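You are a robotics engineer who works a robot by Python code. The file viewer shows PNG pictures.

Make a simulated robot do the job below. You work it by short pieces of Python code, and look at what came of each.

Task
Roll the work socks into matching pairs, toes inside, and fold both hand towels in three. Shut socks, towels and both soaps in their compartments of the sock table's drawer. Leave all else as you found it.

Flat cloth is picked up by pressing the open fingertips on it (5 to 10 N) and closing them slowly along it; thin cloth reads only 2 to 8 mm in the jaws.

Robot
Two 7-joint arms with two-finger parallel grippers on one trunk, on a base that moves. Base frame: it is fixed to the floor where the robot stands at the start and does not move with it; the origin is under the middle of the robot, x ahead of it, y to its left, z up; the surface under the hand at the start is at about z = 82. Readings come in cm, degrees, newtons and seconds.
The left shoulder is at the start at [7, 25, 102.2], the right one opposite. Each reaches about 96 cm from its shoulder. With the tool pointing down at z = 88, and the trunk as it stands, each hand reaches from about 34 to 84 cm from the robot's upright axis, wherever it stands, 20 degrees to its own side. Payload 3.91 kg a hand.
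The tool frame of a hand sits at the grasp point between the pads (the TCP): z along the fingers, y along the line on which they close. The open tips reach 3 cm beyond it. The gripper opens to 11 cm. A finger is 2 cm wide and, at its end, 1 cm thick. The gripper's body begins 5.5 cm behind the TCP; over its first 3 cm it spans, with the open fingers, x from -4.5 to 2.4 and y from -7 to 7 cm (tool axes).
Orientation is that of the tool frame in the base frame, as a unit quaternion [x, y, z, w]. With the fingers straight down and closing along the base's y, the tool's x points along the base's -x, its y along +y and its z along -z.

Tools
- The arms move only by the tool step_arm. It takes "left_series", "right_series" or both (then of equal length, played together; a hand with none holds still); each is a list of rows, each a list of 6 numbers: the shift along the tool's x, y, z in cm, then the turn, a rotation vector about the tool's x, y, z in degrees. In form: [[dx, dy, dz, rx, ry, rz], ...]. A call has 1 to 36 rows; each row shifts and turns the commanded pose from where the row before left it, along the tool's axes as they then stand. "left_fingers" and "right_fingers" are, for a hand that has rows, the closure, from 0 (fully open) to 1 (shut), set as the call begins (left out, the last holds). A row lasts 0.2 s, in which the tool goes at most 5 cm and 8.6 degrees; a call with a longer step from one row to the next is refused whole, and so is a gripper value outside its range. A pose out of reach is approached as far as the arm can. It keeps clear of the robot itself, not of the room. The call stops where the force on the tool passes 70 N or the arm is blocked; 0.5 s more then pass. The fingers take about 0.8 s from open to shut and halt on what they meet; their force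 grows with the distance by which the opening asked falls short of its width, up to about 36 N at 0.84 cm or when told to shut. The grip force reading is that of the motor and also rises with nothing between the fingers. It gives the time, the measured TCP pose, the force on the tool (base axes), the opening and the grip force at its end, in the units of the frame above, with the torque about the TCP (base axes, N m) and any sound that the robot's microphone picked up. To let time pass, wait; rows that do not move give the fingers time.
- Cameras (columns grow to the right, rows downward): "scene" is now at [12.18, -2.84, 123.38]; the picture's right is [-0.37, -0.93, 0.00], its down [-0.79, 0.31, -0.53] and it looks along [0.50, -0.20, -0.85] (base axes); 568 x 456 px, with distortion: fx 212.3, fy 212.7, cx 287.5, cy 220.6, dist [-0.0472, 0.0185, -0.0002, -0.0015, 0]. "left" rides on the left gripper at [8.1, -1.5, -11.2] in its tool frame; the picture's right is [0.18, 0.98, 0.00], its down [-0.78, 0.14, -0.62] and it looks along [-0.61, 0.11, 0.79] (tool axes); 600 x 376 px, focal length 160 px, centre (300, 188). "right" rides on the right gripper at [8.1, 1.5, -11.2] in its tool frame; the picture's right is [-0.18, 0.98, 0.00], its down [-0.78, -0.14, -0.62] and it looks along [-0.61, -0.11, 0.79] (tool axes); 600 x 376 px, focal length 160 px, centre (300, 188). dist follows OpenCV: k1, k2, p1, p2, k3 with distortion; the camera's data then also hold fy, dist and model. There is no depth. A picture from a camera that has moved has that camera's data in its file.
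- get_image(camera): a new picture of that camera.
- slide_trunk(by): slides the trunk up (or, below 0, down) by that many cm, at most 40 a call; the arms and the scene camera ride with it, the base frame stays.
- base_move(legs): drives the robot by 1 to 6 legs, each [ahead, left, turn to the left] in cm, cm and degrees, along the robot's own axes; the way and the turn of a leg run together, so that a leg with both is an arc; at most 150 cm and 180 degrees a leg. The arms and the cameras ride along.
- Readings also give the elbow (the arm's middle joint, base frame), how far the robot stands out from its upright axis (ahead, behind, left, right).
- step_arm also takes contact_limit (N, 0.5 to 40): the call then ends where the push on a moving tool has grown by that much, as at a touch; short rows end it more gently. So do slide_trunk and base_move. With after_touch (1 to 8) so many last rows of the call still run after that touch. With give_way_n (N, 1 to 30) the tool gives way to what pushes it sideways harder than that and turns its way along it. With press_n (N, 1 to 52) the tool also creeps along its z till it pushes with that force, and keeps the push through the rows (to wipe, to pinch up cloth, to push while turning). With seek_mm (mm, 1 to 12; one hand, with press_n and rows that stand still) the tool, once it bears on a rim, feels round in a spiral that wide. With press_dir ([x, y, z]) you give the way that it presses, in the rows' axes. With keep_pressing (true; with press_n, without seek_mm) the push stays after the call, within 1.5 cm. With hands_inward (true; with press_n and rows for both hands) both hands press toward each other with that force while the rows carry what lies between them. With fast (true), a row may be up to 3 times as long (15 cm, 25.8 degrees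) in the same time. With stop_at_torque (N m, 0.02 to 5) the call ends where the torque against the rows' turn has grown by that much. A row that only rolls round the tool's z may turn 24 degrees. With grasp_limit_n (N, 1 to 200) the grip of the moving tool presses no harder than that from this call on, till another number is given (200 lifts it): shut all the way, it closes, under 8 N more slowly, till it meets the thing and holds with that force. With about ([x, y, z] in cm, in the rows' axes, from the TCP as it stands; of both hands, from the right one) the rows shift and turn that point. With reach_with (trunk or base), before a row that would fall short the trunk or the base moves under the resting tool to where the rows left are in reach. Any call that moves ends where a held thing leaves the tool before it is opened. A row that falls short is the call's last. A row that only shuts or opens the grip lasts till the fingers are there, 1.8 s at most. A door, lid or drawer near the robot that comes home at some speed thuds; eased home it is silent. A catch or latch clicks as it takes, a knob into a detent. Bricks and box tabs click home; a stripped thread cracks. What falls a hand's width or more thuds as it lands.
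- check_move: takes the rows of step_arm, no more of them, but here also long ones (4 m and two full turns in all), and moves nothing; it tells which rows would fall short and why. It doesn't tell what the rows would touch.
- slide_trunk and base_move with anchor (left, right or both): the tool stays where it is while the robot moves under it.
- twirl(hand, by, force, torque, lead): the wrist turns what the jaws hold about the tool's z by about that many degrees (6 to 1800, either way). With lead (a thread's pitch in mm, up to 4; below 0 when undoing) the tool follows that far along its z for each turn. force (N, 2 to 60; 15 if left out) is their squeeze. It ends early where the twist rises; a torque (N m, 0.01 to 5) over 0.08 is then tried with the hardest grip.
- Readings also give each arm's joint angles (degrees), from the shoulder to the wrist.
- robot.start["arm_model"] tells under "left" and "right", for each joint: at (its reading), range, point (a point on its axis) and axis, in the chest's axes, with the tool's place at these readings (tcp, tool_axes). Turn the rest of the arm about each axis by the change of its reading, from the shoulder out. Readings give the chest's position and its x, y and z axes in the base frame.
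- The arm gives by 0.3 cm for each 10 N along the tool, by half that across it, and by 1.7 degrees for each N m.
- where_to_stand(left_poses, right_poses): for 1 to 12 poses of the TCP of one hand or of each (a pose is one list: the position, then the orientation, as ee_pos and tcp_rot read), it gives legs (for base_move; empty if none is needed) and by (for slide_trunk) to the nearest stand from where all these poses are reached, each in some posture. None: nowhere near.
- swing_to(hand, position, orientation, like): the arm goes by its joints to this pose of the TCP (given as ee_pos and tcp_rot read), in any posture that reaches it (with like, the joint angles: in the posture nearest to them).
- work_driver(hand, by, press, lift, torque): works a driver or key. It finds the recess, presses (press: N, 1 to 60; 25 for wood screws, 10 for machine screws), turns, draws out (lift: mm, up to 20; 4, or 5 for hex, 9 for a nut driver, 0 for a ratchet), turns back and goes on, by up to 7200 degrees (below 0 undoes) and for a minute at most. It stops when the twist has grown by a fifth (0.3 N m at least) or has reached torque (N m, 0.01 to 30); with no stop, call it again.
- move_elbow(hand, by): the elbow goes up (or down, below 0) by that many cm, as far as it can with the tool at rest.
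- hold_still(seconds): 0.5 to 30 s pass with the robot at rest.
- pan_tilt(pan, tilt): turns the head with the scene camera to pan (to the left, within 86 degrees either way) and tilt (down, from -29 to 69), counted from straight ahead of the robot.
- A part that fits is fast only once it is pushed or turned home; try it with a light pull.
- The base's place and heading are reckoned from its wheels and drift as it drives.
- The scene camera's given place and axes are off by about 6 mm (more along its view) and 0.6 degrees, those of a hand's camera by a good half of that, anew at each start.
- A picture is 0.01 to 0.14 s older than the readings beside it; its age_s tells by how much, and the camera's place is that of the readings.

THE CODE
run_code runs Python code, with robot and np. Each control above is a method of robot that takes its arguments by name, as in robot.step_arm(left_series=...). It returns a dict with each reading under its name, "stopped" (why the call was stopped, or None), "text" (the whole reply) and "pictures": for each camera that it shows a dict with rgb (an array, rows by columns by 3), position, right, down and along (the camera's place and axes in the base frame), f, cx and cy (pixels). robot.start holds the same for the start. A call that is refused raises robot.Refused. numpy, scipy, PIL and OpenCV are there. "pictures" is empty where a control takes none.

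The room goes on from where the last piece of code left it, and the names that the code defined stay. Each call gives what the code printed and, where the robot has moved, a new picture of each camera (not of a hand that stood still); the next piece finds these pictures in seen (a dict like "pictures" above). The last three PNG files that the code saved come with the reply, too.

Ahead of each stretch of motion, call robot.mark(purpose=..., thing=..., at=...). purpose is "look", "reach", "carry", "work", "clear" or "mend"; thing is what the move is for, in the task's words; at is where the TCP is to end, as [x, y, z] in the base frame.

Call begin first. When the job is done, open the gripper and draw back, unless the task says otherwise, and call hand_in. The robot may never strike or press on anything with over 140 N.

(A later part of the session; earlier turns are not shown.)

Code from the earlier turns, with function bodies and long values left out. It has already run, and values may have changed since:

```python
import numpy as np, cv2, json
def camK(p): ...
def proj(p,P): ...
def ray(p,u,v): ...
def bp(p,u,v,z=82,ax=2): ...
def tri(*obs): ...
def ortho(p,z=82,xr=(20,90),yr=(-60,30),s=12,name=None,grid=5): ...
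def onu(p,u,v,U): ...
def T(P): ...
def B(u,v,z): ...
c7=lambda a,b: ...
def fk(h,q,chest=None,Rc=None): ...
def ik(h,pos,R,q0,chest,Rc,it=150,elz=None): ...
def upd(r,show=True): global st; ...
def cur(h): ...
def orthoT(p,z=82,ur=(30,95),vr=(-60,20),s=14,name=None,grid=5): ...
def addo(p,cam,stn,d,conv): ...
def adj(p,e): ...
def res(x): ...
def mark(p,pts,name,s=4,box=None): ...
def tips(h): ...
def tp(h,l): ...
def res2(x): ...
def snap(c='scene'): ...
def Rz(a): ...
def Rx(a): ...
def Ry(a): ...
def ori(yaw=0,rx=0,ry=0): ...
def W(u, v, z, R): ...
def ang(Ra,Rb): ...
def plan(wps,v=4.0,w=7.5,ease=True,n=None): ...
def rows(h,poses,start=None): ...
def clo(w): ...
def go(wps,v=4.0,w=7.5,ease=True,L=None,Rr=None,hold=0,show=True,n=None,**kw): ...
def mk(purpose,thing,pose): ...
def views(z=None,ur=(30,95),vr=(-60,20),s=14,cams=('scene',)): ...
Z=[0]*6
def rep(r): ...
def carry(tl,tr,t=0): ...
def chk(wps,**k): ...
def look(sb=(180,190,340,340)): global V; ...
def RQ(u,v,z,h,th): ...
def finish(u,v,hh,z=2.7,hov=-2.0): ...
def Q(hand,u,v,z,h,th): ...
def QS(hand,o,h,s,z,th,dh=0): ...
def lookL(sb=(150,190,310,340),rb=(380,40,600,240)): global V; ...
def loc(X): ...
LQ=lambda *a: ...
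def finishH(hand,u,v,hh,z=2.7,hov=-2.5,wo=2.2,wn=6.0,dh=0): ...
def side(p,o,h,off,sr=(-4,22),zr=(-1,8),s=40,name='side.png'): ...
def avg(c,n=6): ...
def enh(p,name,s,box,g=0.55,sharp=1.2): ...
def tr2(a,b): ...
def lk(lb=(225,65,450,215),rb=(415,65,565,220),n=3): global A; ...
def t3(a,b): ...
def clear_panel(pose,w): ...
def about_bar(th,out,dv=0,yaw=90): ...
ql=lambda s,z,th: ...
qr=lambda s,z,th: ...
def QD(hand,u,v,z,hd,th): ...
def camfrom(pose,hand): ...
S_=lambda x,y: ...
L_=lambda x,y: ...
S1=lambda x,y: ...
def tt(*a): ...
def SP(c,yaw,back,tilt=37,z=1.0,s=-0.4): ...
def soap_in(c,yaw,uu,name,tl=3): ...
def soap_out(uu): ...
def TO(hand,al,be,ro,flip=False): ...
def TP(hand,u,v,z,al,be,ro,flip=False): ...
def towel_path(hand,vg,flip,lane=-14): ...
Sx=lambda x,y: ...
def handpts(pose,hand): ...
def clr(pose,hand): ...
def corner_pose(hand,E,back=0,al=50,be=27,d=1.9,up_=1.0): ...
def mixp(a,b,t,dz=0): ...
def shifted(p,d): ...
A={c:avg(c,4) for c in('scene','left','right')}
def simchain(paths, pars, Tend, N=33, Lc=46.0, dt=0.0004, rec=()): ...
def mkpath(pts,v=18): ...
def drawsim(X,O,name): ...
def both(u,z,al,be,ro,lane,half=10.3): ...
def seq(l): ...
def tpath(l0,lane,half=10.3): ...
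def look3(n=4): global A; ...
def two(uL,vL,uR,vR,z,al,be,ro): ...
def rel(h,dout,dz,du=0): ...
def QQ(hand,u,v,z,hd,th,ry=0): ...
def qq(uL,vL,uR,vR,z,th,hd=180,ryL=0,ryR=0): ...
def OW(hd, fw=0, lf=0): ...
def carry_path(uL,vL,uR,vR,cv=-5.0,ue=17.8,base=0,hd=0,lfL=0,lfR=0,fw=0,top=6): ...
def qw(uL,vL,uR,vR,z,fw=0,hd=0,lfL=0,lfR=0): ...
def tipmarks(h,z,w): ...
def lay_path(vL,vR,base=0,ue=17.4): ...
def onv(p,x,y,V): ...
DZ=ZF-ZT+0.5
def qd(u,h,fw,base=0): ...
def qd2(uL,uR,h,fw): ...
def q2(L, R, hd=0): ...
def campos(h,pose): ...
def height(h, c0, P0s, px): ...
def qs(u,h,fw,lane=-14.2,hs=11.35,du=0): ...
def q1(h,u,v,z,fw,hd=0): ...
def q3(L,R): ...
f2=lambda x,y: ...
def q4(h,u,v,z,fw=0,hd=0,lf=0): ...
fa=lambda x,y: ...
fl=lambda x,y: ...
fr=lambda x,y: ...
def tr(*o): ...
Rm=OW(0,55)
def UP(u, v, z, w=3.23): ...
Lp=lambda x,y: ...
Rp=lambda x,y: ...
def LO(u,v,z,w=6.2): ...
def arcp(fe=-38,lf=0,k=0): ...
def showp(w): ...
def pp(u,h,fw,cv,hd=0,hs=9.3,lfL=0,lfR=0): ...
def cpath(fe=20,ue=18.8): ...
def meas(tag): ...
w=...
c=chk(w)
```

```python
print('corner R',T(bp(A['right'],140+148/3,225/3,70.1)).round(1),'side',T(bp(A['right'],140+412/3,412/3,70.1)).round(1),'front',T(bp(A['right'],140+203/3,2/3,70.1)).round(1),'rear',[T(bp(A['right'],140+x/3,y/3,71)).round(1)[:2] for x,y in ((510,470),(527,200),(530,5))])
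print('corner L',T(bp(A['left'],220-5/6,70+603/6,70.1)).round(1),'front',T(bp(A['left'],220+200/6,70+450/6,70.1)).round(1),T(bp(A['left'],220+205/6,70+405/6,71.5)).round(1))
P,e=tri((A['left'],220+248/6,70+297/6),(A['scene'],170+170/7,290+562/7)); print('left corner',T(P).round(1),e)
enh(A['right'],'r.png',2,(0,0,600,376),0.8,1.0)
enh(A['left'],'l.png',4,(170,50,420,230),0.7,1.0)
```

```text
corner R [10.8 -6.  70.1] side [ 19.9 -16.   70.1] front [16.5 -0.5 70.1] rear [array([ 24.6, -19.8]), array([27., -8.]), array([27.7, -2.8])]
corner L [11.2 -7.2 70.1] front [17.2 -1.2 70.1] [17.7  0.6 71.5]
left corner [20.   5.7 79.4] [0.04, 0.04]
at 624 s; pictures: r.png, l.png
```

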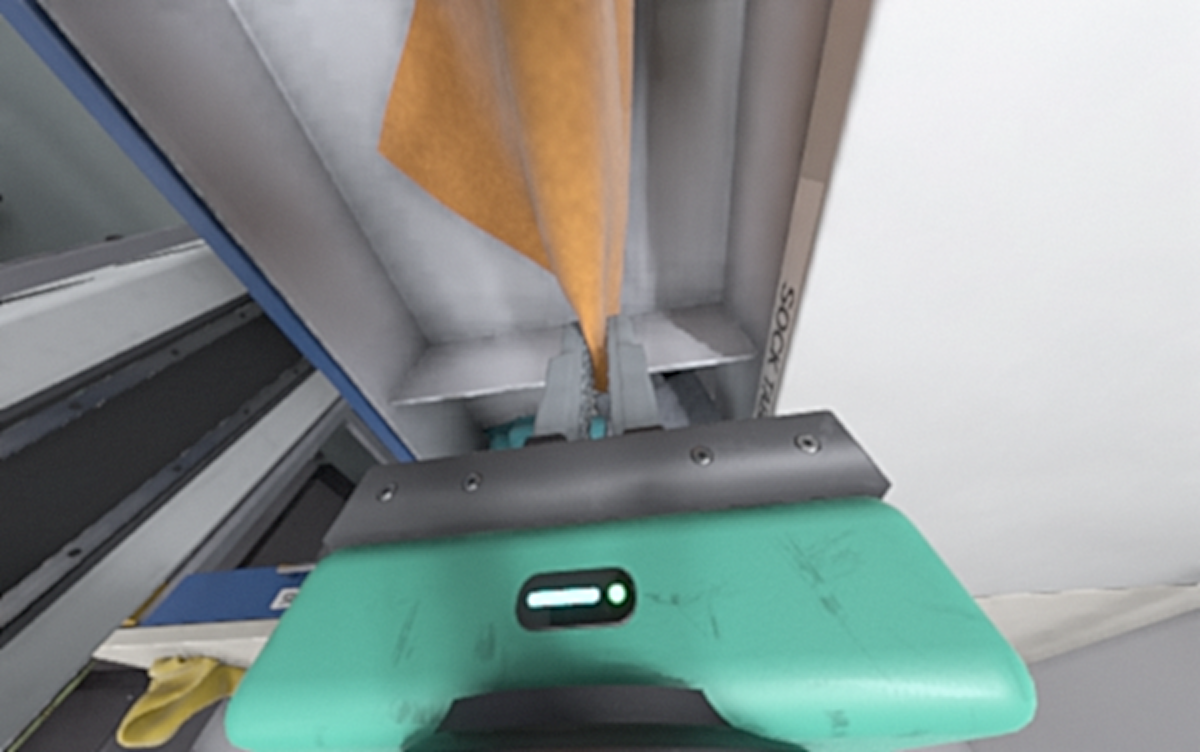

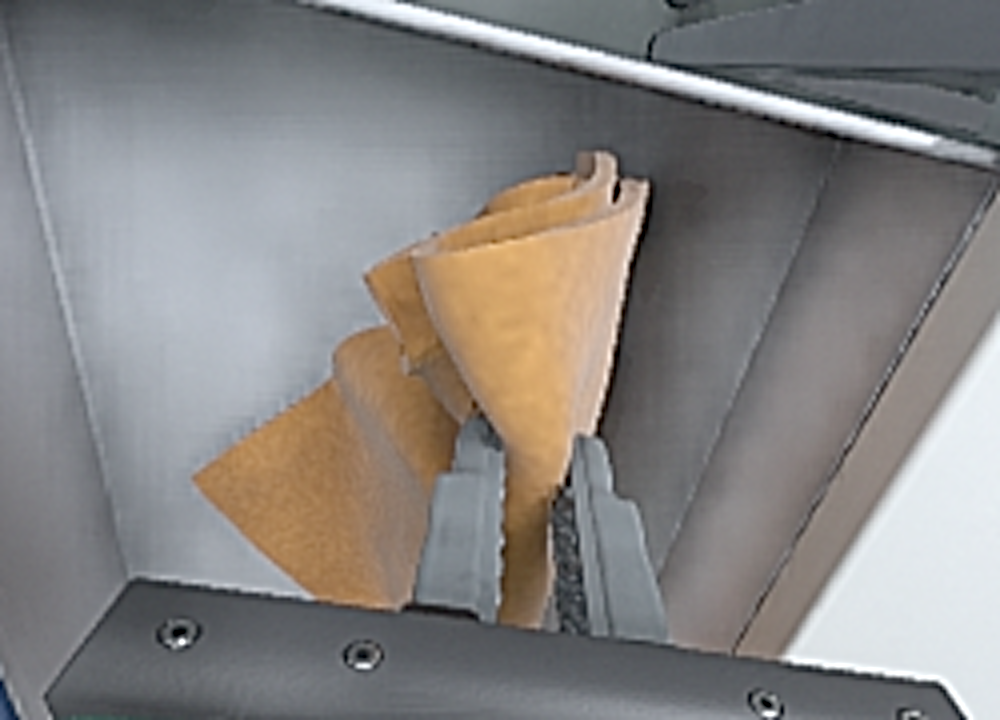

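```python
Ls=[(27.3,9.8),(26.3,7.4),(23.6,4.3),(21.3,2.0)]; Rs=[(27.3,11.0),(25.8,8.2),(22.6,4.6),(19.9,2.0)]
w={'left':[q4('left',u,2.5,DZ+h,0) for u,h in Ls],'right':[q4('right',u,-15.2,DZ+h,0) for u,h in Rs]}
c=chk(w); print(c['text'][:300])
if 'every row' in c['text']:
    mk('mend','orange towel',w['right'][-1])
    r=go(w,v=1.4)
    look3(5)
    enh(A['left'],'l.png',4,(170,50,420,230),0.7,1.0)
    enh(A['right'],'r.png',3,(110,0,440,230),1.0,1.0)
```

```text
5 rows: every row is in reach
every row is in reach
t 627.4 stopped None
  left tip [21.42  2.44 72.21] z [-0.  0. -1.] y [ 1.    0.01 -0.  ] F [1.0, 0.8, 7.4] w 1.43 g 10.4 q [42, 54, -103, 130, 32, -74, -1] el [ 20.  37. 106.]
  right tip [ 19.85 -15.11  72.5 ] z [-0. -0. -1.] y [ 1.  0. -0.] F [-0.1, 0.6, 0.7] w 0.89 g 15.2 q [66, 2, -125, 114, -129, 71, 36] el [ 39. -44. 108.]
at 627 s; pictures: scene, right, left, l.png, r.png
```

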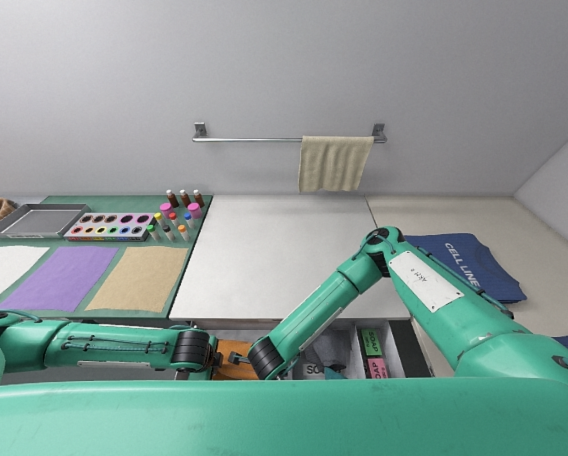

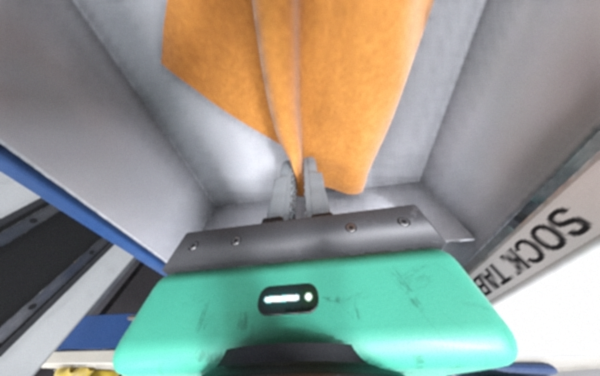

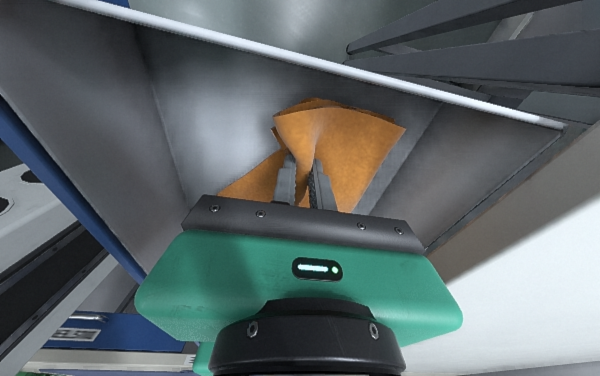

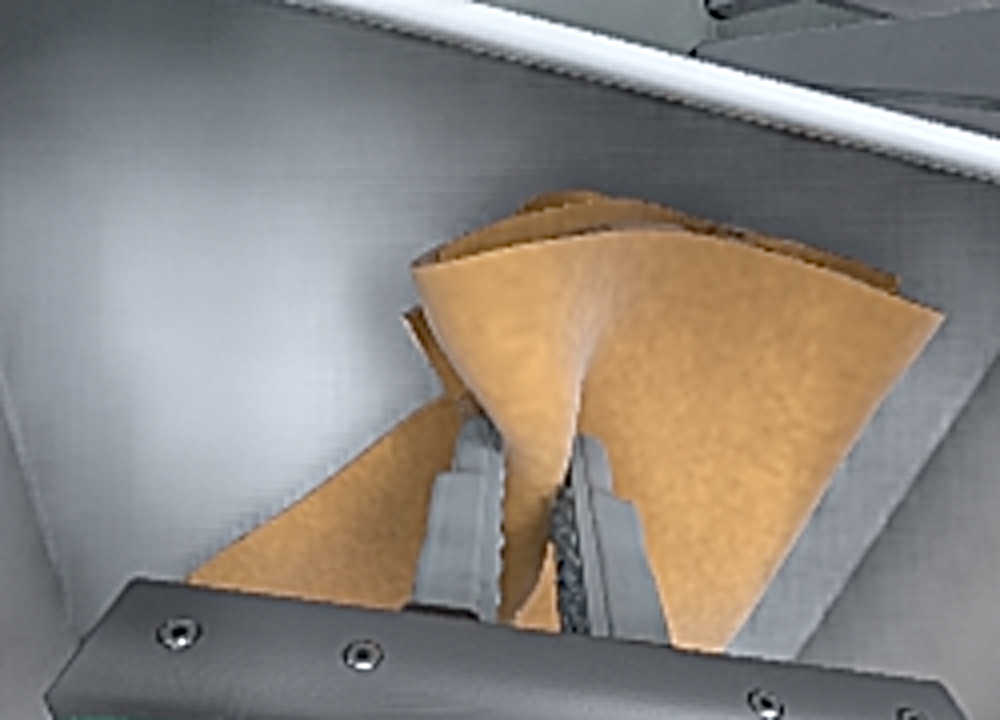

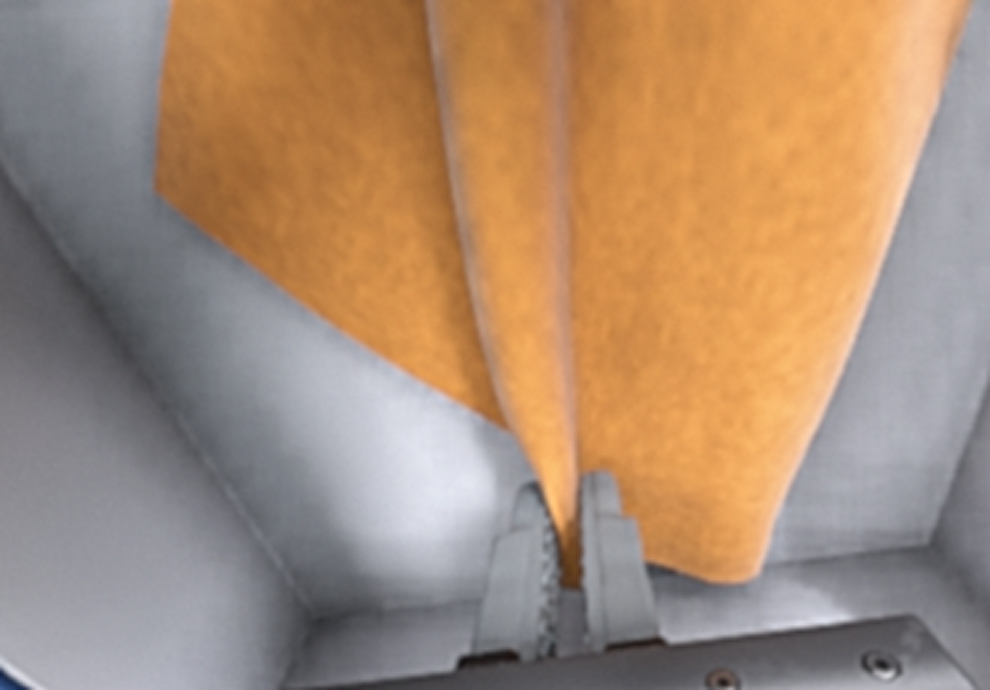

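```python
print('corner R',T(bp(A['right'],110+157/3,188/3,70.1)).round(1),'side',T(bp(A['right'],110+510/3,430/3,70.1)).round(1),'front',T(bp(A['right'],110+172/3,2/3,70.1)).round(1),'rear',[T(bp(A['right'],110+x/3,y/3,71)).round(1)[:2] for x,y in ((760,572),(790,470),(865,310),(965,10))])
print('front L',[T(bp(A['left'],170+x/4,50+y/4,70.2)).round(1)[:2] for x,y in ((190,580),(330,480),(445,400))],'rear',[T(bp(A['left'],170+x/4,50+y/4,71)).round(1)[:2] for x,y in ((943,318),(830,480),(725,648))])
for u,v,fw,lf in ((13,-6.5,-15,25),(13,-6.5,-20,30)):
    e=q4('right',u,v,DZ+0.3,fw,0,lf)
    P=np.array([T(x) for x in handpts(e,'right')]); print(P.round(1))
```

```text
corner R [10.5 -5.2 70.1] side [ 18.  -13.2  70.1] front [13.1 -2.4 70.1] rear [array([ 26.5, -20.4]), array([ 27.3, -16. ]), array([ 28.9, -11.2]), array([29.8, -5.7])]
front L [array([11.6, -5.2]), array([16.2, -0.4]), array([19.2,  2.7])] rear [array([30.7,  7.4]), array([30.2,  2.7]), array([29.9, -4.3])]
[[  6.2 -13.1  79.2]
 [  9.9 -13.4  78.2]
 [ 13.5 -13.7  77.2]
 [ 17.2 -14.   76.2]
 [ 20.9 -14.4  75.3]
 [  7.2  -8.4  81.3]
 [ 10.9  -8.7  80.3]
 [ 14.5  -9.1  79.4]
 [ 18.2  -9.4  78.4]
 [ 21.8  -9.7  77.4]
 [  6.8 -14.4  81.8]
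 [ 10.5 -14.7  80.8]
 [ 14.1 -15.   79.9]
 [ 17.8 -15.4  78.9]
 [ 21.4 -15.7  77.9]
 [  7.8  -9.7  83.9]
 [ 11.5 -10.1  83. ]
 [ 15.1 -10.4  82. ]
 [ 18.8 -10.7  81. ]
 [ 22.4 -11.   80. ]
 [  7.4 -15.7  84.4]
 [ 11.1 -16.   83.5]
 [ 14.7 -16.4  82.5]
 [ 18.4 -16.7  81.5]
 [ 22.  -17.   80.5]
 [  8.4 -11.1  86.6]
 [ 12.1 -11.4  85.6]
 [ 15.7 -11.7  84.6]
 [ 19.4 -12.   83.6]
 [ 23.  -12.4  82.6]
 [ 10.8 -15.3  77.1]
 [ 15.6 -15.7  75.8]
 [ 11.3 -16.6  79.7]
 [ 16.2 -17.   78.4]
 [ 11.9 -17.9  82.3]
 [ 16.7 -18.4  81. ]
 [ 16.6  -9.7  89.1]
 [ 15.7  -7.7  85.1]
 [ 20.4 -10.   88.1]
 [ 19.5  -8.   84.1]
 [ 17.4  -5.8  90.9]
 [ 16.5  -3.8  86.9]
 [ 21.3  -6.1  89.8]
 [ 20.4  -4.1  85.9]
 [ 16.7 -10.7  87.8]
 [ 19.8 -12.3  86.3]
 [ 20.5 -15.6  84.4]
 [ 18.4 -18.6  83.4]
 [ 14.8 -19.6  83.7]
 [ 11.6 -18.   85.2]
 [ 10.9 -14.7  87. ]
 [ 13.  -11.7  88.1]
 [ 17.6 -12.9  92.2]
 [ 20.8 -14.5  90.6]
 [ 21.5 -17.8  88.8]
 [ 19.4 -20.8  87.8]
 [ 15.7 -21.8  88.1]
 [ 12.6 -20.2  89.6]
 [ 11.9 -16.9  91.4]
 [ 14.  -13.9  92.5]
 [ 18.6 -15.1  96.5]
 [ 21.7 -16.7  95. ]
 [ 22.5 -20.   93.2]
 [ 20.4 -23.   92.1]
 [ 16.7 -24.   92.4]
 [ 13.6 -22.4  94. ]
 [ 12.9 -19.1  95.8]
 [ 14.9 -16.1  96.8]]
[[  6.7 -13.7  79.1]
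 [ 10.3 -14.   77.8]
 [ 13.9 -14.3  76.5]
 [ 17.4 -14.6  75.2]
 [ 21.  -14.9  73.9]
 [  8.   -9.2  81.6]
 [ 11.6  -9.6  80.3]
 [ 15.1  -9.9  79. ]
 [ 18.7 -10.2  77.7]
 [ 22.3 -10.5  76.4]
 [  7.5 -15.2  81.6]
 [ 11.1 -15.5  80.3]
 [ 14.6 -15.9  79. ]
 [ 18.2 -16.2  77.7]
 [ 21.7 -16.5  76.4]
 [  8.8 -10.8  84. ]
 [ 12.3 -11.1  82.7]
 [ 15.9 -11.5  81.4]
 [ 19.5 -11.8  80.1]
 [ 23.  -12.1  78.8]
 [  8.2 -16.8  84. ]
 [ 11.8 -17.1  82.7]
 [ 15.4 -17.4  81.4]
 [ 18.9 -17.8  80.1]
 [ 22.5 -18.1  78.8]
 [  9.5 -12.4  86.5]
 [ 13.1 -12.7  85.2]
 [ 16.6 -13.   83.9]
 [ 20.2 -13.3  82.6]
 [ 23.8 -13.7  81.3]
 [ 11.  -15.8  76.5]
 [ 15.7 -16.2  74.8]
 [ 11.8 -17.3  78.9]
 [ 16.5 -17.8  77.2]
 [ 12.5 -18.9  81.3]
 [ 17.2 -19.3  79.6]
 [ 17.9 -11.4  88.4]
 [ 16.8  -9.1  84.8]
 [ 21.7 -11.8  87.1]
 [ 20.5  -9.4  83.4]
 [ 19.   -7.7  90.5]
 [ 17.9  -5.4  86.8]
 [ 22.8  -8.1  89.1]
 [ 21.6  -5.7  85.5]
 [ 17.9 -12.3  87. ]
 [ 20.8 -13.8  85.1]
 [ 21.3 -17.   83. ]
 [ 19.1 -19.8  81.8]
 [ 15.4 -20.8  82.3]
 [ 12.4 -19.2  84.2]
 [ 12.  -16.1  86.4]
 [ 14.2 -13.3  87.6]
 [ 19.1 -14.9  91.1]
 [ 22.1 -16.5  89.2]
 [ 22.6 -19.6  87. ]
 [ 20.3 -22.5  85.9]
 [ 16.6 -23.4  86.4]
 [ 13.7 -21.9  88.3]
 [ 13.2 -18.7  90.5]
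 [ 15.4 -15.9  91.6]
 [ 20.4 -17.6  95.2]
 [ 23.3 -19.1  93.3]
 [ 23.8 -22.2  91.1]
 [ 21.6 -25.1  90. ]
 [ 17.9 -26.   90.5]
 [ 15.  -24.5  92.4]
 [ 14.5 -21.4  94.5]
 [ 16.7 -18.5  95.7]]
at 627 s; pictures: none, as the robot has not moved
```

```python
cv=-6.35; hs=8.85
P_=[(22.3,DZ+6,0),(24,DZ+10.5,0),(27,2,0),(31.5,4.5,0),(39,6,-4),(50,5.5,-12),(57,3.8,-20),(60,2.6,-25)]
w=seq([pp(u,h,fw,cv,0,hs) for u,h,fw in P_])
c=chk(w); print(c['text'][:400])
if 'every row' in c['text']:
    mk('mend','orange towel',w['right'][-1])
    r=go(w,v=2.8)
    look3(5)
    enh(A['left'],'l.png',4,(120,50,420,230),0.7,1.0)
    enh(A['right'],'r.png',3,(110,0,440,230),1.0,1.0)
    orthoT(A['scene'],82.4,(28,72),(-30,16),20,'o.png')
```

```text
14 rows: every row is in reach
every row is in reach
t 631.9 stopped None
  left tip [59.86  2.41 84.36] z [-0.42  0.   -0.91] y [ 0.91 -0.   -0.42] F [-0.4, 0.3, 0.6] w 1.41 g 9.8 q [71, 26, -86, 60, 91, -98, -56] el [ 38.  21. 113.]
  right tip [ 60.11 -15.27  85.13] z [-0.42  0.   -0.91] y [ 0.91  0.   -0.42] F [-0.2, 0.1, 0.1] w 0.84 g 12.9 q [77, -6, -100, 36, -74, 92, -49] el [ 41. -38. 116.]
at 632 s; pictures: scene, right, left, l.png, r.png, o.png
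```

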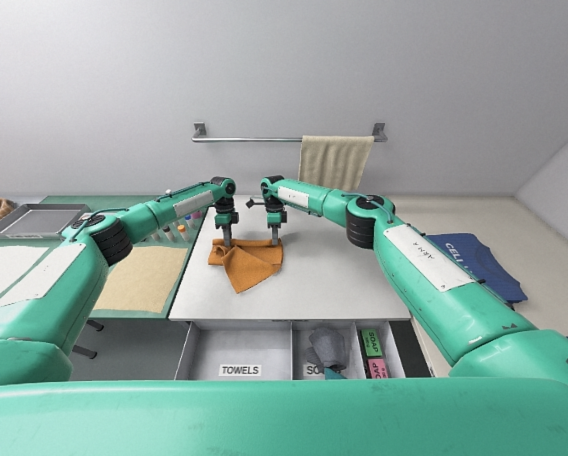

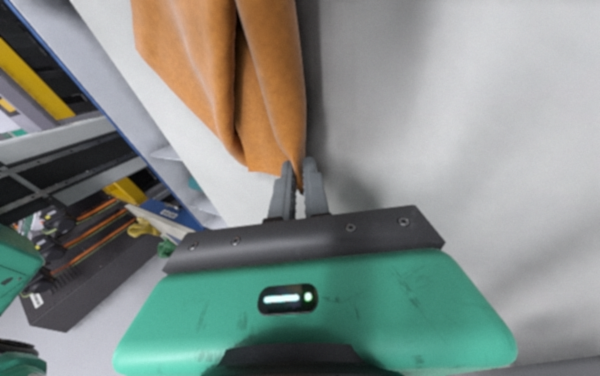

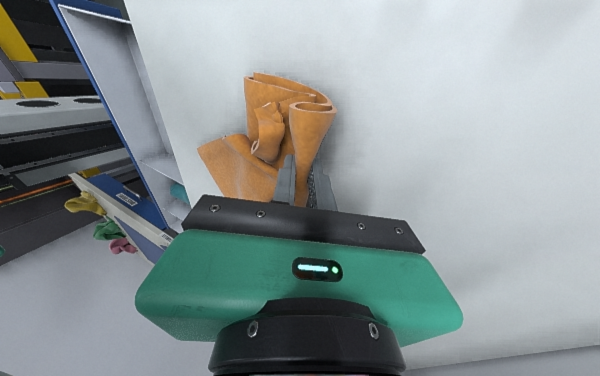

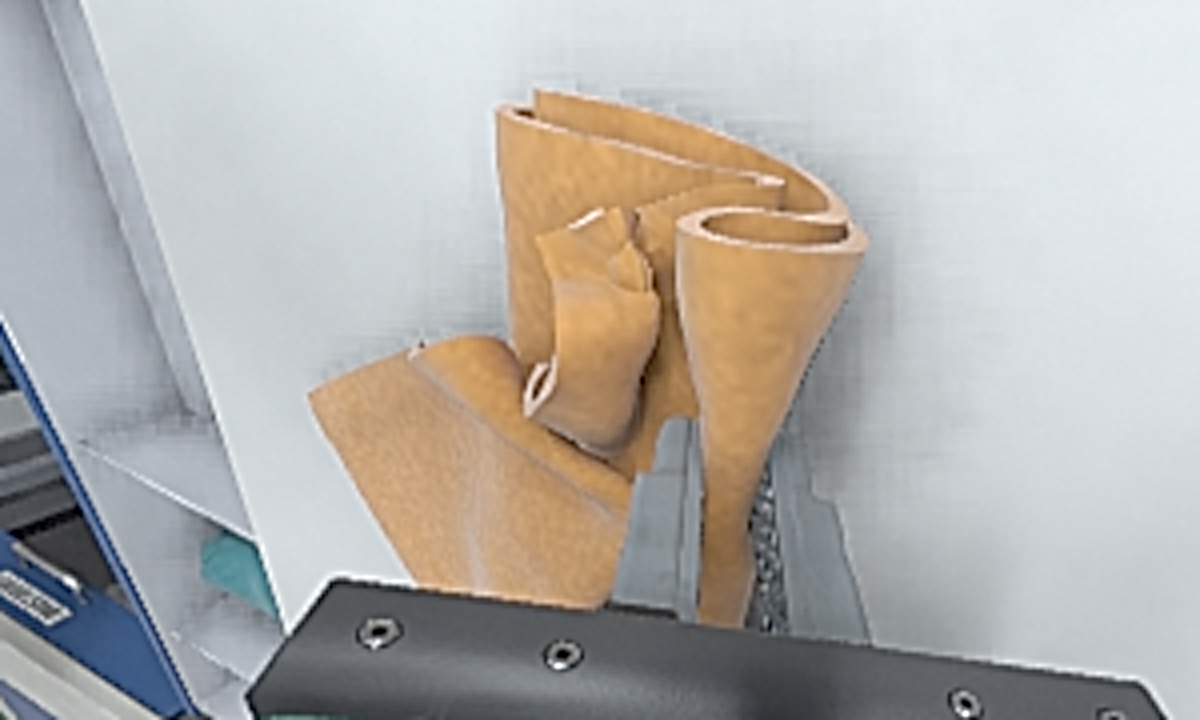

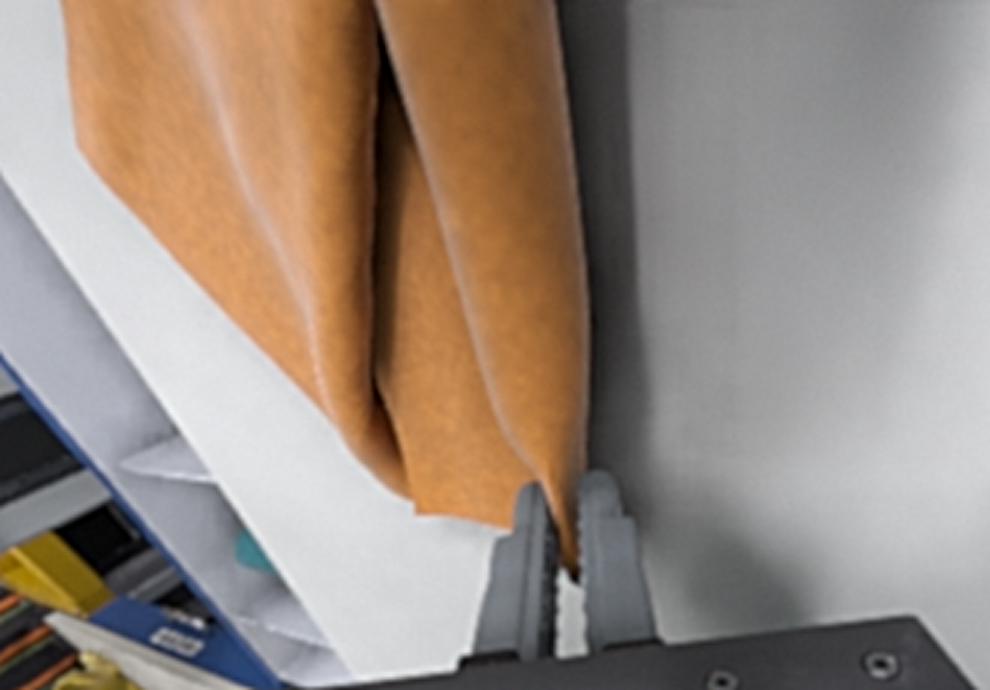

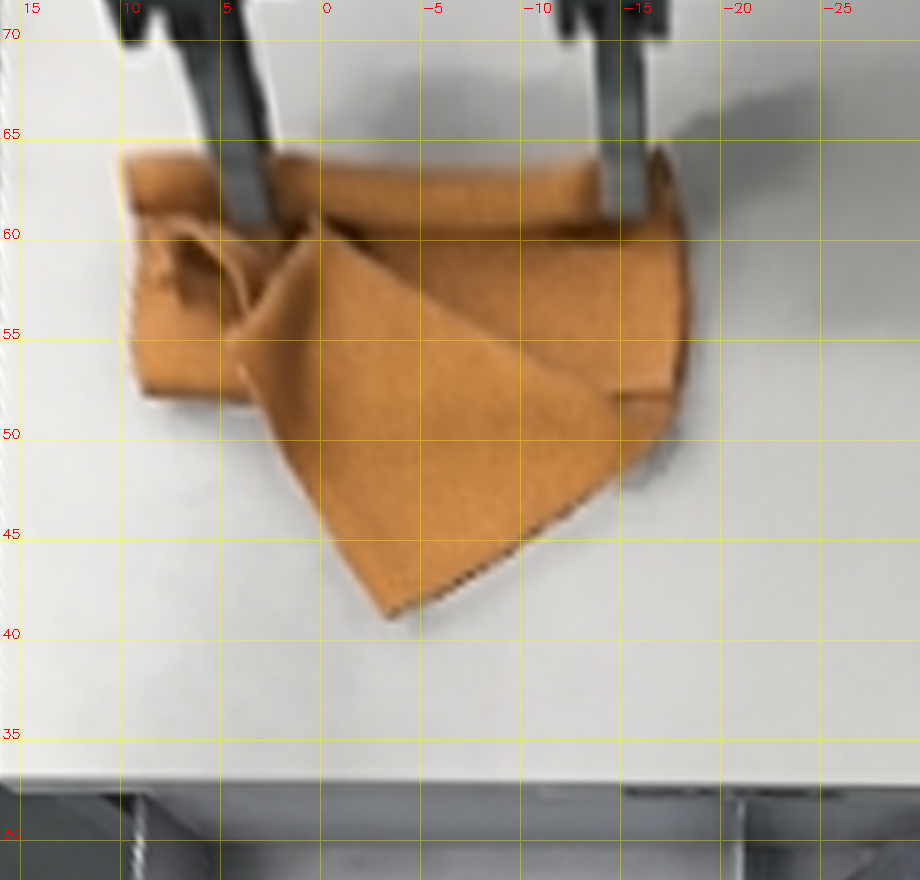

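```python
w=seq([pp(62,2.6,-12,cv,0,hs),pp(64.5,2.8,-2,cv,0,hs),pp(64,5.5,0,cv,0,hs),pp(60,10,0,cv-1,0,hs+2)])
c=chk(w); print(c['text'][:400])
if 'every row' in c['text']:
    mk('clear','orange towel',w['right'][-1])
    r=upd(robot.step_arm(left_series=[Z],right_series=[Z],left_fingers=clo(3.5),right_fingers=clo(3.5)),False)
    r=go(w,v=2.2)
    look3(6)
    enh(A['left'],'l.png',6,(200,80,380,215),0.7,1.0)
    enh(A['right'],'r.png',3,(110,0,440,230),1.0,1.0)
    orthoT(A['scene'],82.4,(28,72),(-30,16),20,'o.png')
```

```text
7 rows: every row is in reach
every row is in reach
t 636.1 stopped None
  left tip [59.99  3.5  91.97] z [ 0. -0. -1.] y [1. 0. 0.] F [-0.1, 0.7, 0.0] w 3.51 g 0.1 q [75, 40, -84, 90, 78, -86, -40] el [ 34.  30. 117.]
  right tip [ 59.95 -18.19  92.45] z [-0. -0. -1.] y [ 1.  0. -0.] F [-0.2, 0.2, 0.3] w 3.53 g 0.2 q [90, 11, -105, 77, -87, 75, -25] el [ 43. -50. 124.]
at 636 s; pictures: scene, right, left, l.png, r.png, o.png
```

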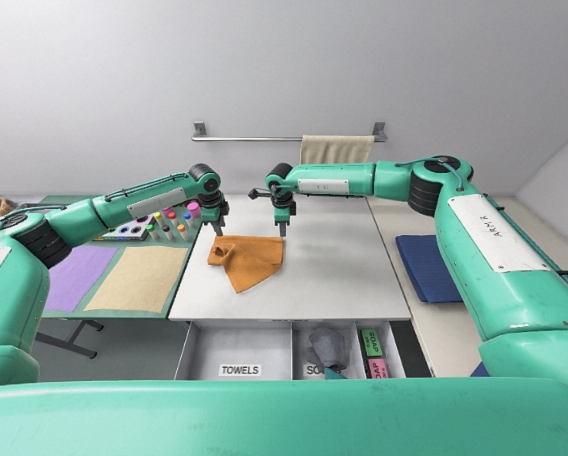

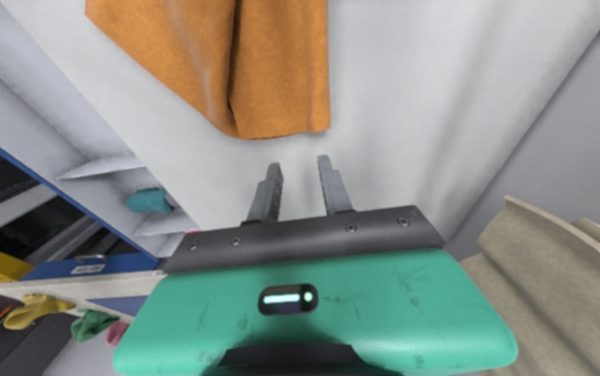

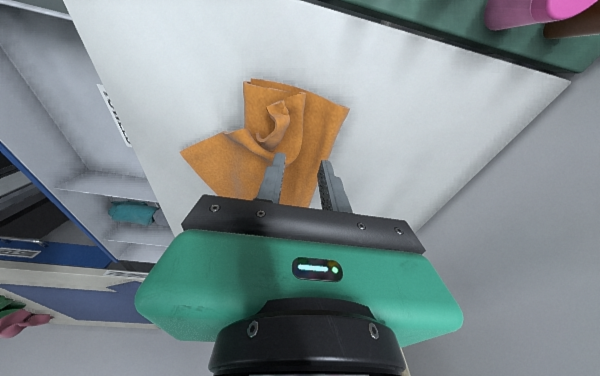

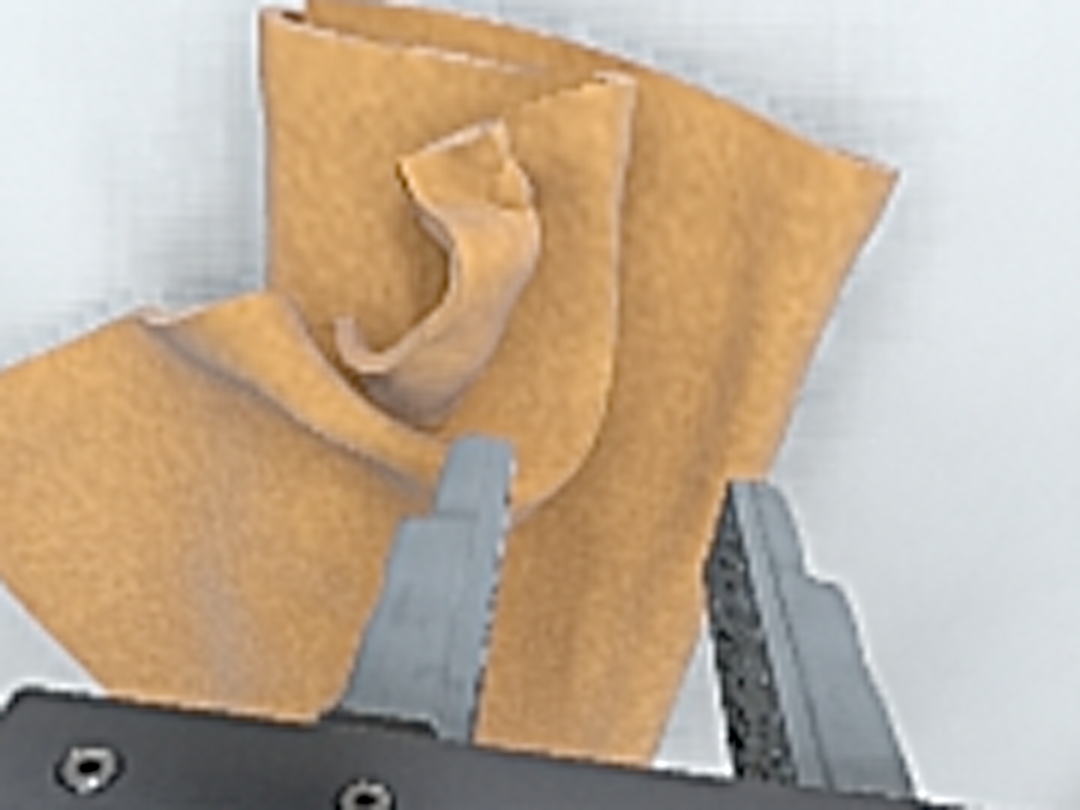

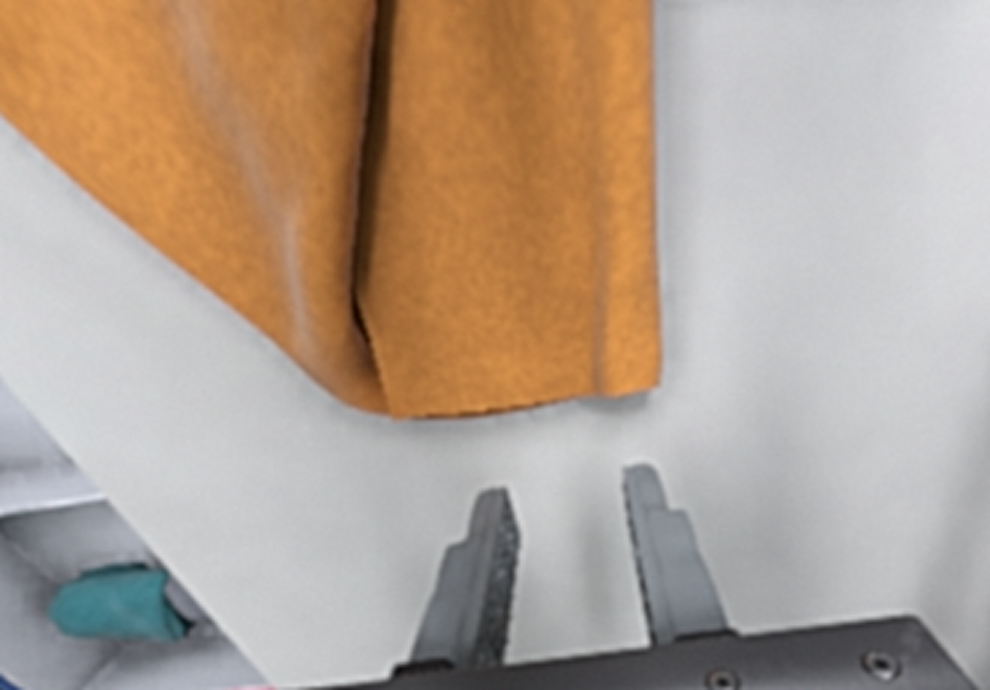

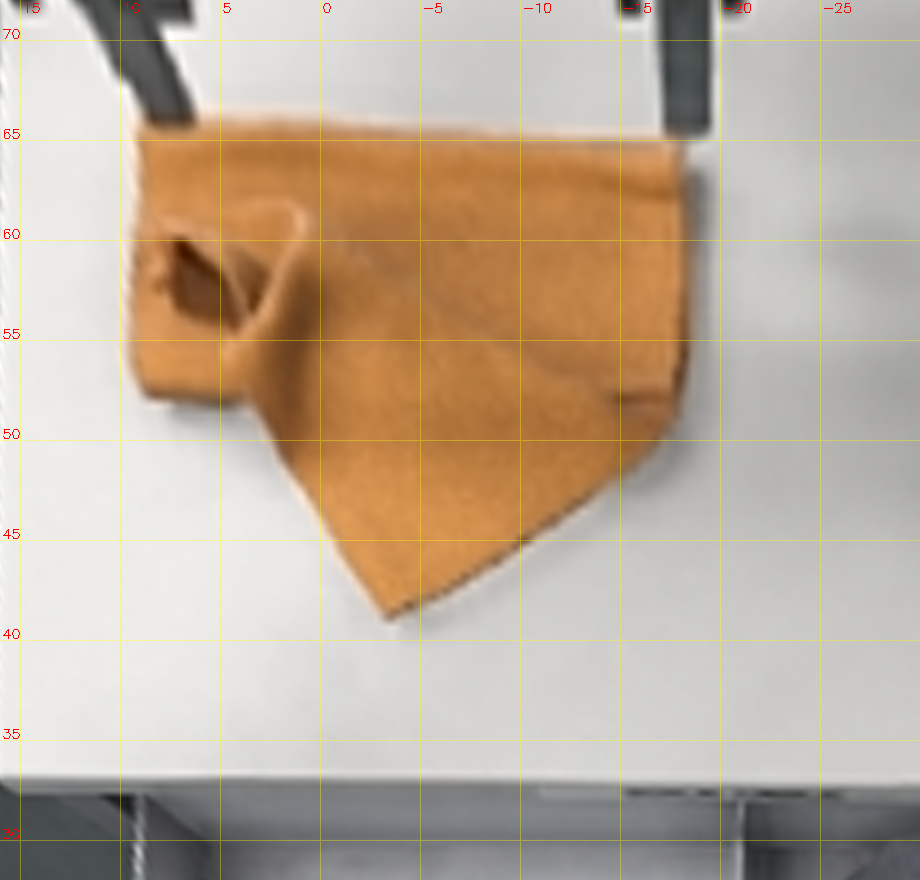

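```python
enh(A['scene'],'s.png',18,(200,230,255,275),0.8,1.0)
enh(A['left'],'l.png',14,(245,85,315,160),0.8,1.0)
print('Rcorner',T(bp(A['left'],180.5,151.5,82.1)).round(1),'edges',T(bp(A['left'],222,133,82.3)).round(1),T(bp(A['left'],217,195,82.1)).round(1), T(bp(A['right'],110,117/3,82.3)).round(1),T(bp(A['right'],110+340/3,400/3,82.3)).round(1))
print('far',T(bp(A['left'],200+898/6,80+173/6,82.6)).round(1),T(bp(A['left'],200+650/6,80+765/6,82.6)).round(1),T(bp(A['right'],110+660/3,385/3,82.8)).round(1),T(bp(A['right'],110+655/3,5/3,82.8)).round(1),'I edge',T(bp(A['left'],200+308/6,80+2/6,82.4)).round(1),T(bp(A['right'],110+393/3,415/3,82.6)).round(1))
```

```text
Rcorner [41.5 -3.1 82.1] edges [48.5  1.3 82.3] [ 46.1 -11.7  82.1] [41.1 -4.5 82.3] [ 48.6 -16.3  82.3]
far [66.   8.  82.6] [ 64.5 -11.4  82.6] [ 64.2 -18.1  82.8] [64.7 -6.1 82.8] I edge [52.8  8.8 82.4] [ 51.  -17.3  82.6]
at 636 s; pictures: s.png, l.png
```

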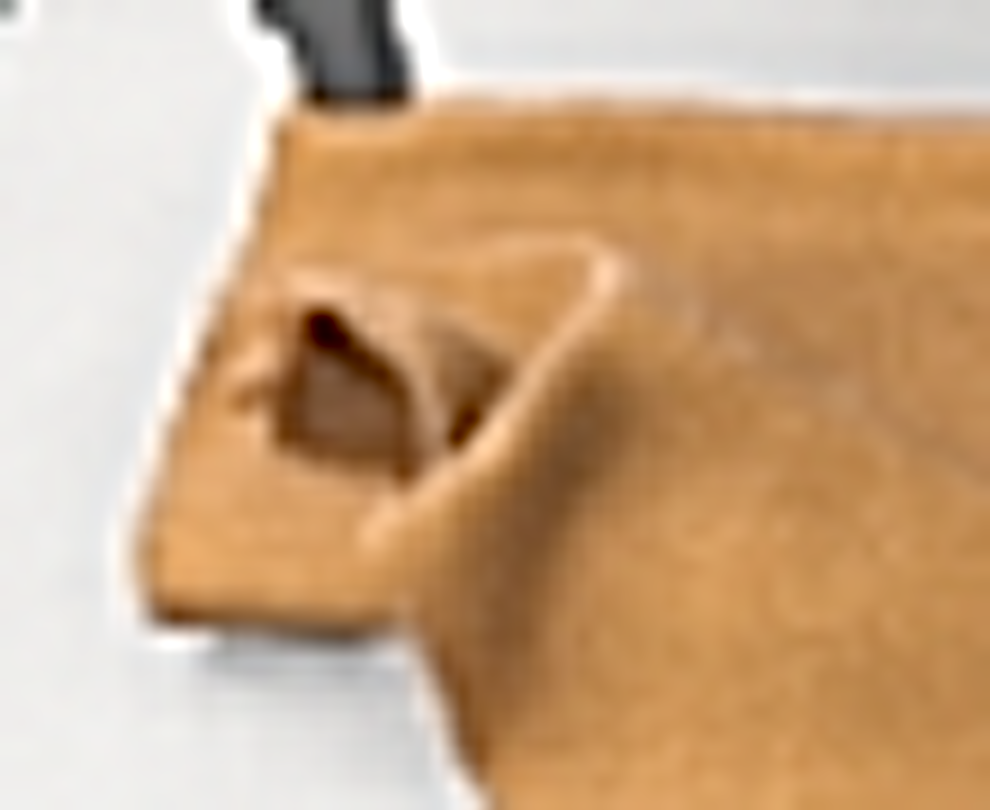

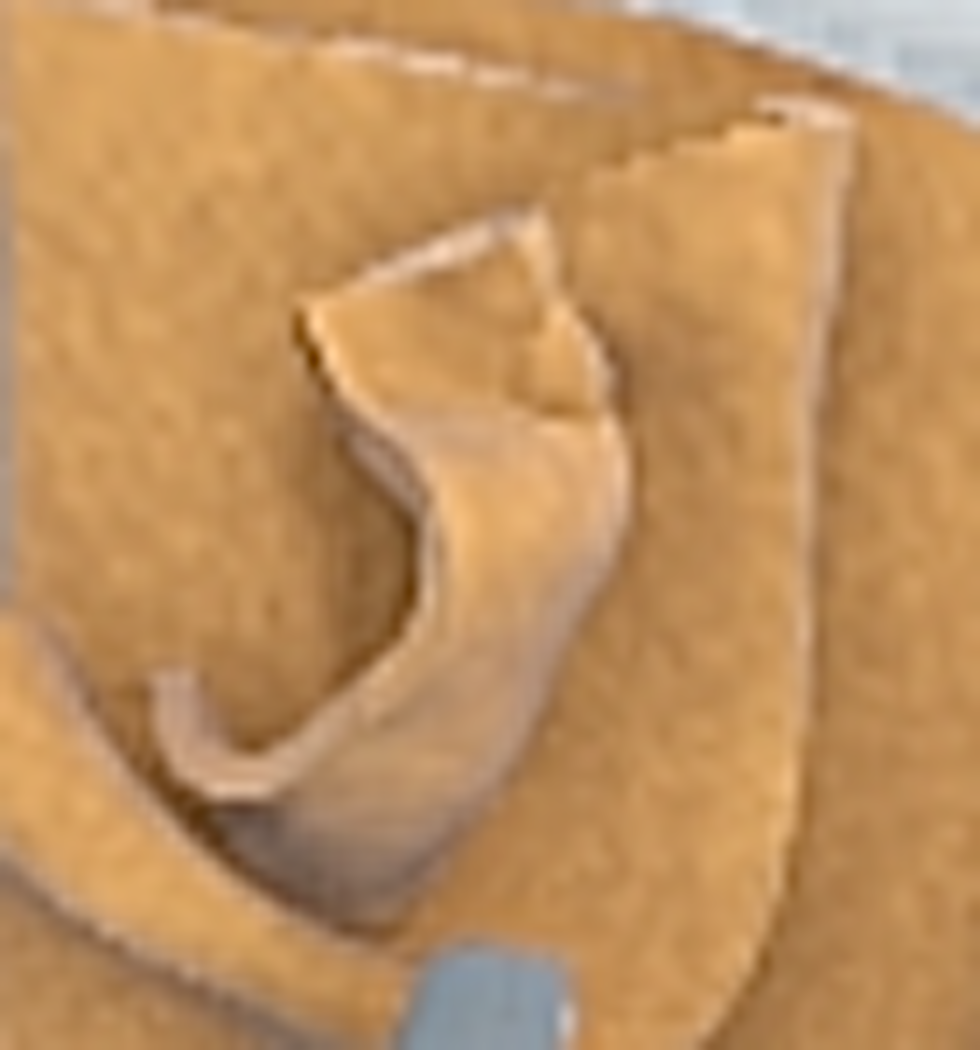

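```python
Lp=lambda x,y:(A['left'],245+x/14-0.5,85+y/14-0.5)
Sp=lambda x,y:(A['scene'],200+x/18-0.5,230+y/18-0.5)
for n,a,b in [('P1',(305,310),(235,390)),('arch',(435,520),(320,300)),('arch2',(400,640),(385,345)),('low',(240,790),(430,440)),('Q',(535,210),(255,300)),('back',(625,470),(300,270))]:
    P,e=tri(Lp(*a),Sp(*b)); print(n,T(P).round(2),e)
```

```text
P1 [55.36  6.92 85.93] [0.0, 0.0]
arch [56.78  5.51 86.78] [0.24, 0.24]
arch2 [56.42  4.23 85.85] [0.14, 0.14]
low [54.72  2.72 85.42] [0.29, 0.29]
Q [57.42  7.52 85.73] [0.53, 0.53]
back [58.16  6.19 86.19] [0.05, 0.05]
at 636 s; pictures: none, as the robot has not moved
```

```python
w={'left':[q4('left',55,5.5,10,28),W(53.8,6.4,88.4,OW(0,55))]}
c=chk({'left':w['left']+[W(57.2,6.4,86.0,OW(0,55))]}); print(c['text'][:400])
if 'every row' in c['text']:
    mk('mend','orange towel',w['left'][-1])
    r=go(w,v=3.5,L=3.4)
    look3(6)
    enh(A['left'],'l.png',10,(255,110,355,200),0.8,1.0)
    p,R=cur('left')
    for n,P in (('P1',(55.36,6.92,85.93)),('arch',(56.78,5.51,86.78)),('back',(58.16,6.19,86.19))): print(n,(np.array(proj(A['left'],B(*P)))-[255,110]+0.5)*10)
```

```text
10 rows: every row is in reach
every row is in reach
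t 638.6 stopped None
  left tip [53.75  6.37 88.46] z [ 0.82  0.   -0.57] y [0.57 0.   0.82] F [-0.4, 0.8, -0.6] w 3.51 g 0.1 q [54, 58, -91, 123, -2, -65, 2] el [ 22.  39. 112.]
  right tip [ 59.9  -18.16  92.46] z [-0. -0. -1.] y [ 1.  0. -0.] F [-0.3, 0.2, 0.3] w 3.53 g 0.1 q [90, 11, -105, 76, -87, 75, -25] el [ 43. -50. 124.]
P1 [376.99369274 373.95001369]
arch [483.49151922 479.70560707]
back [515.29994276 382.57410091]
at 639 s; pictures: scene, left, l.png
```

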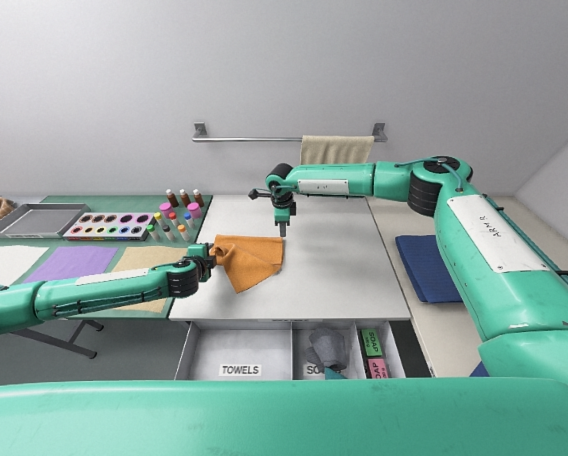

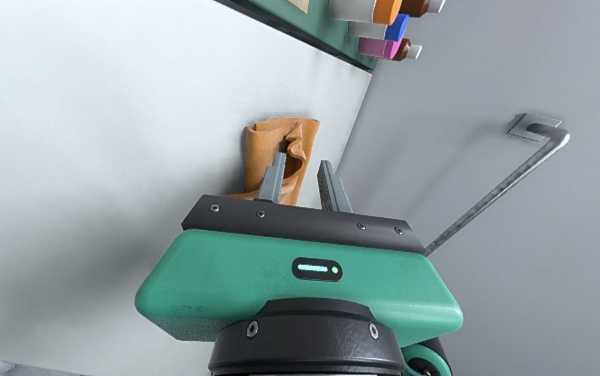

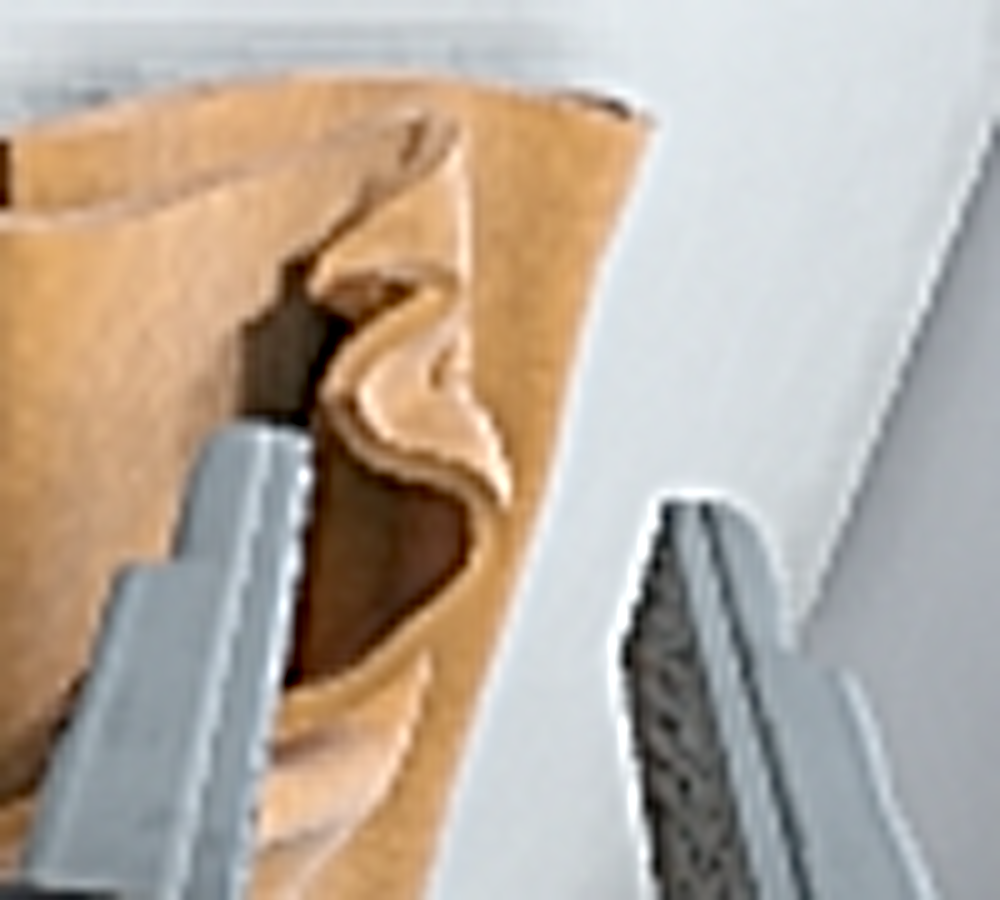

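```python
r=go({'left':[W(54.8,6.9,87.2,Rm),W(57.1,6.9,85.65,Rm)]},v=1.3,contact_limit=4)
look3(3)
enh(A['left'],'l0.png',10,(255,120,355,210),0.8,1.0)
r=upd(robot.step_arm(left_series=[Z],left_fingers=1.0,grasp_limit_n=14))
look3(5)
enh(A['left'],'l.png',10,(255,120,355,210),0.8,1.0)
```

```text
t 640.8 stopped None
  left tip [57.13  6.94 85.64] z [ 0.82  0.   -0.57] y [0.57 0.   0.82] F [-0.6, 1.1, -0.5] w 3.51 g 0.1 q [54, 56, -92, 116, -3, -60, 2] el [ 23.  38. 111.]
  right tip [ 59.92 -18.17  92.46] z [-0. -0. -1.] y [ 1.  0. -0.] F [-0.3, 0.3, 0.2] w 3.53 g 0.0 q [90, 11, -105, 76, -87, 75, -25] el [ 43. -50. 124.]
t 642.8 stopped None
  left tip [57.11  6.92 85.61] z [ 0.82 -0.   -0.58] y [ 0.58 -0.    0.82] F [-0.2, 1.1, -1.0] w 0.47 g 15.7 q [55, 56, -92, 116, -2, -60, 2] el [ 23.  38. 111.]
  right tip [ 59.91 -18.17  92.46] z [-0. -0. -1.] y [ 1.  0. -0.] F [-0.3, 0.3, 0.3] w 3.53 g 0.1 q [90, 11, -105, 76, -87, 75, -25] el [ 43. -50. 124.]
at 643 s; pictures: scene, left, l0.png, l.png
```

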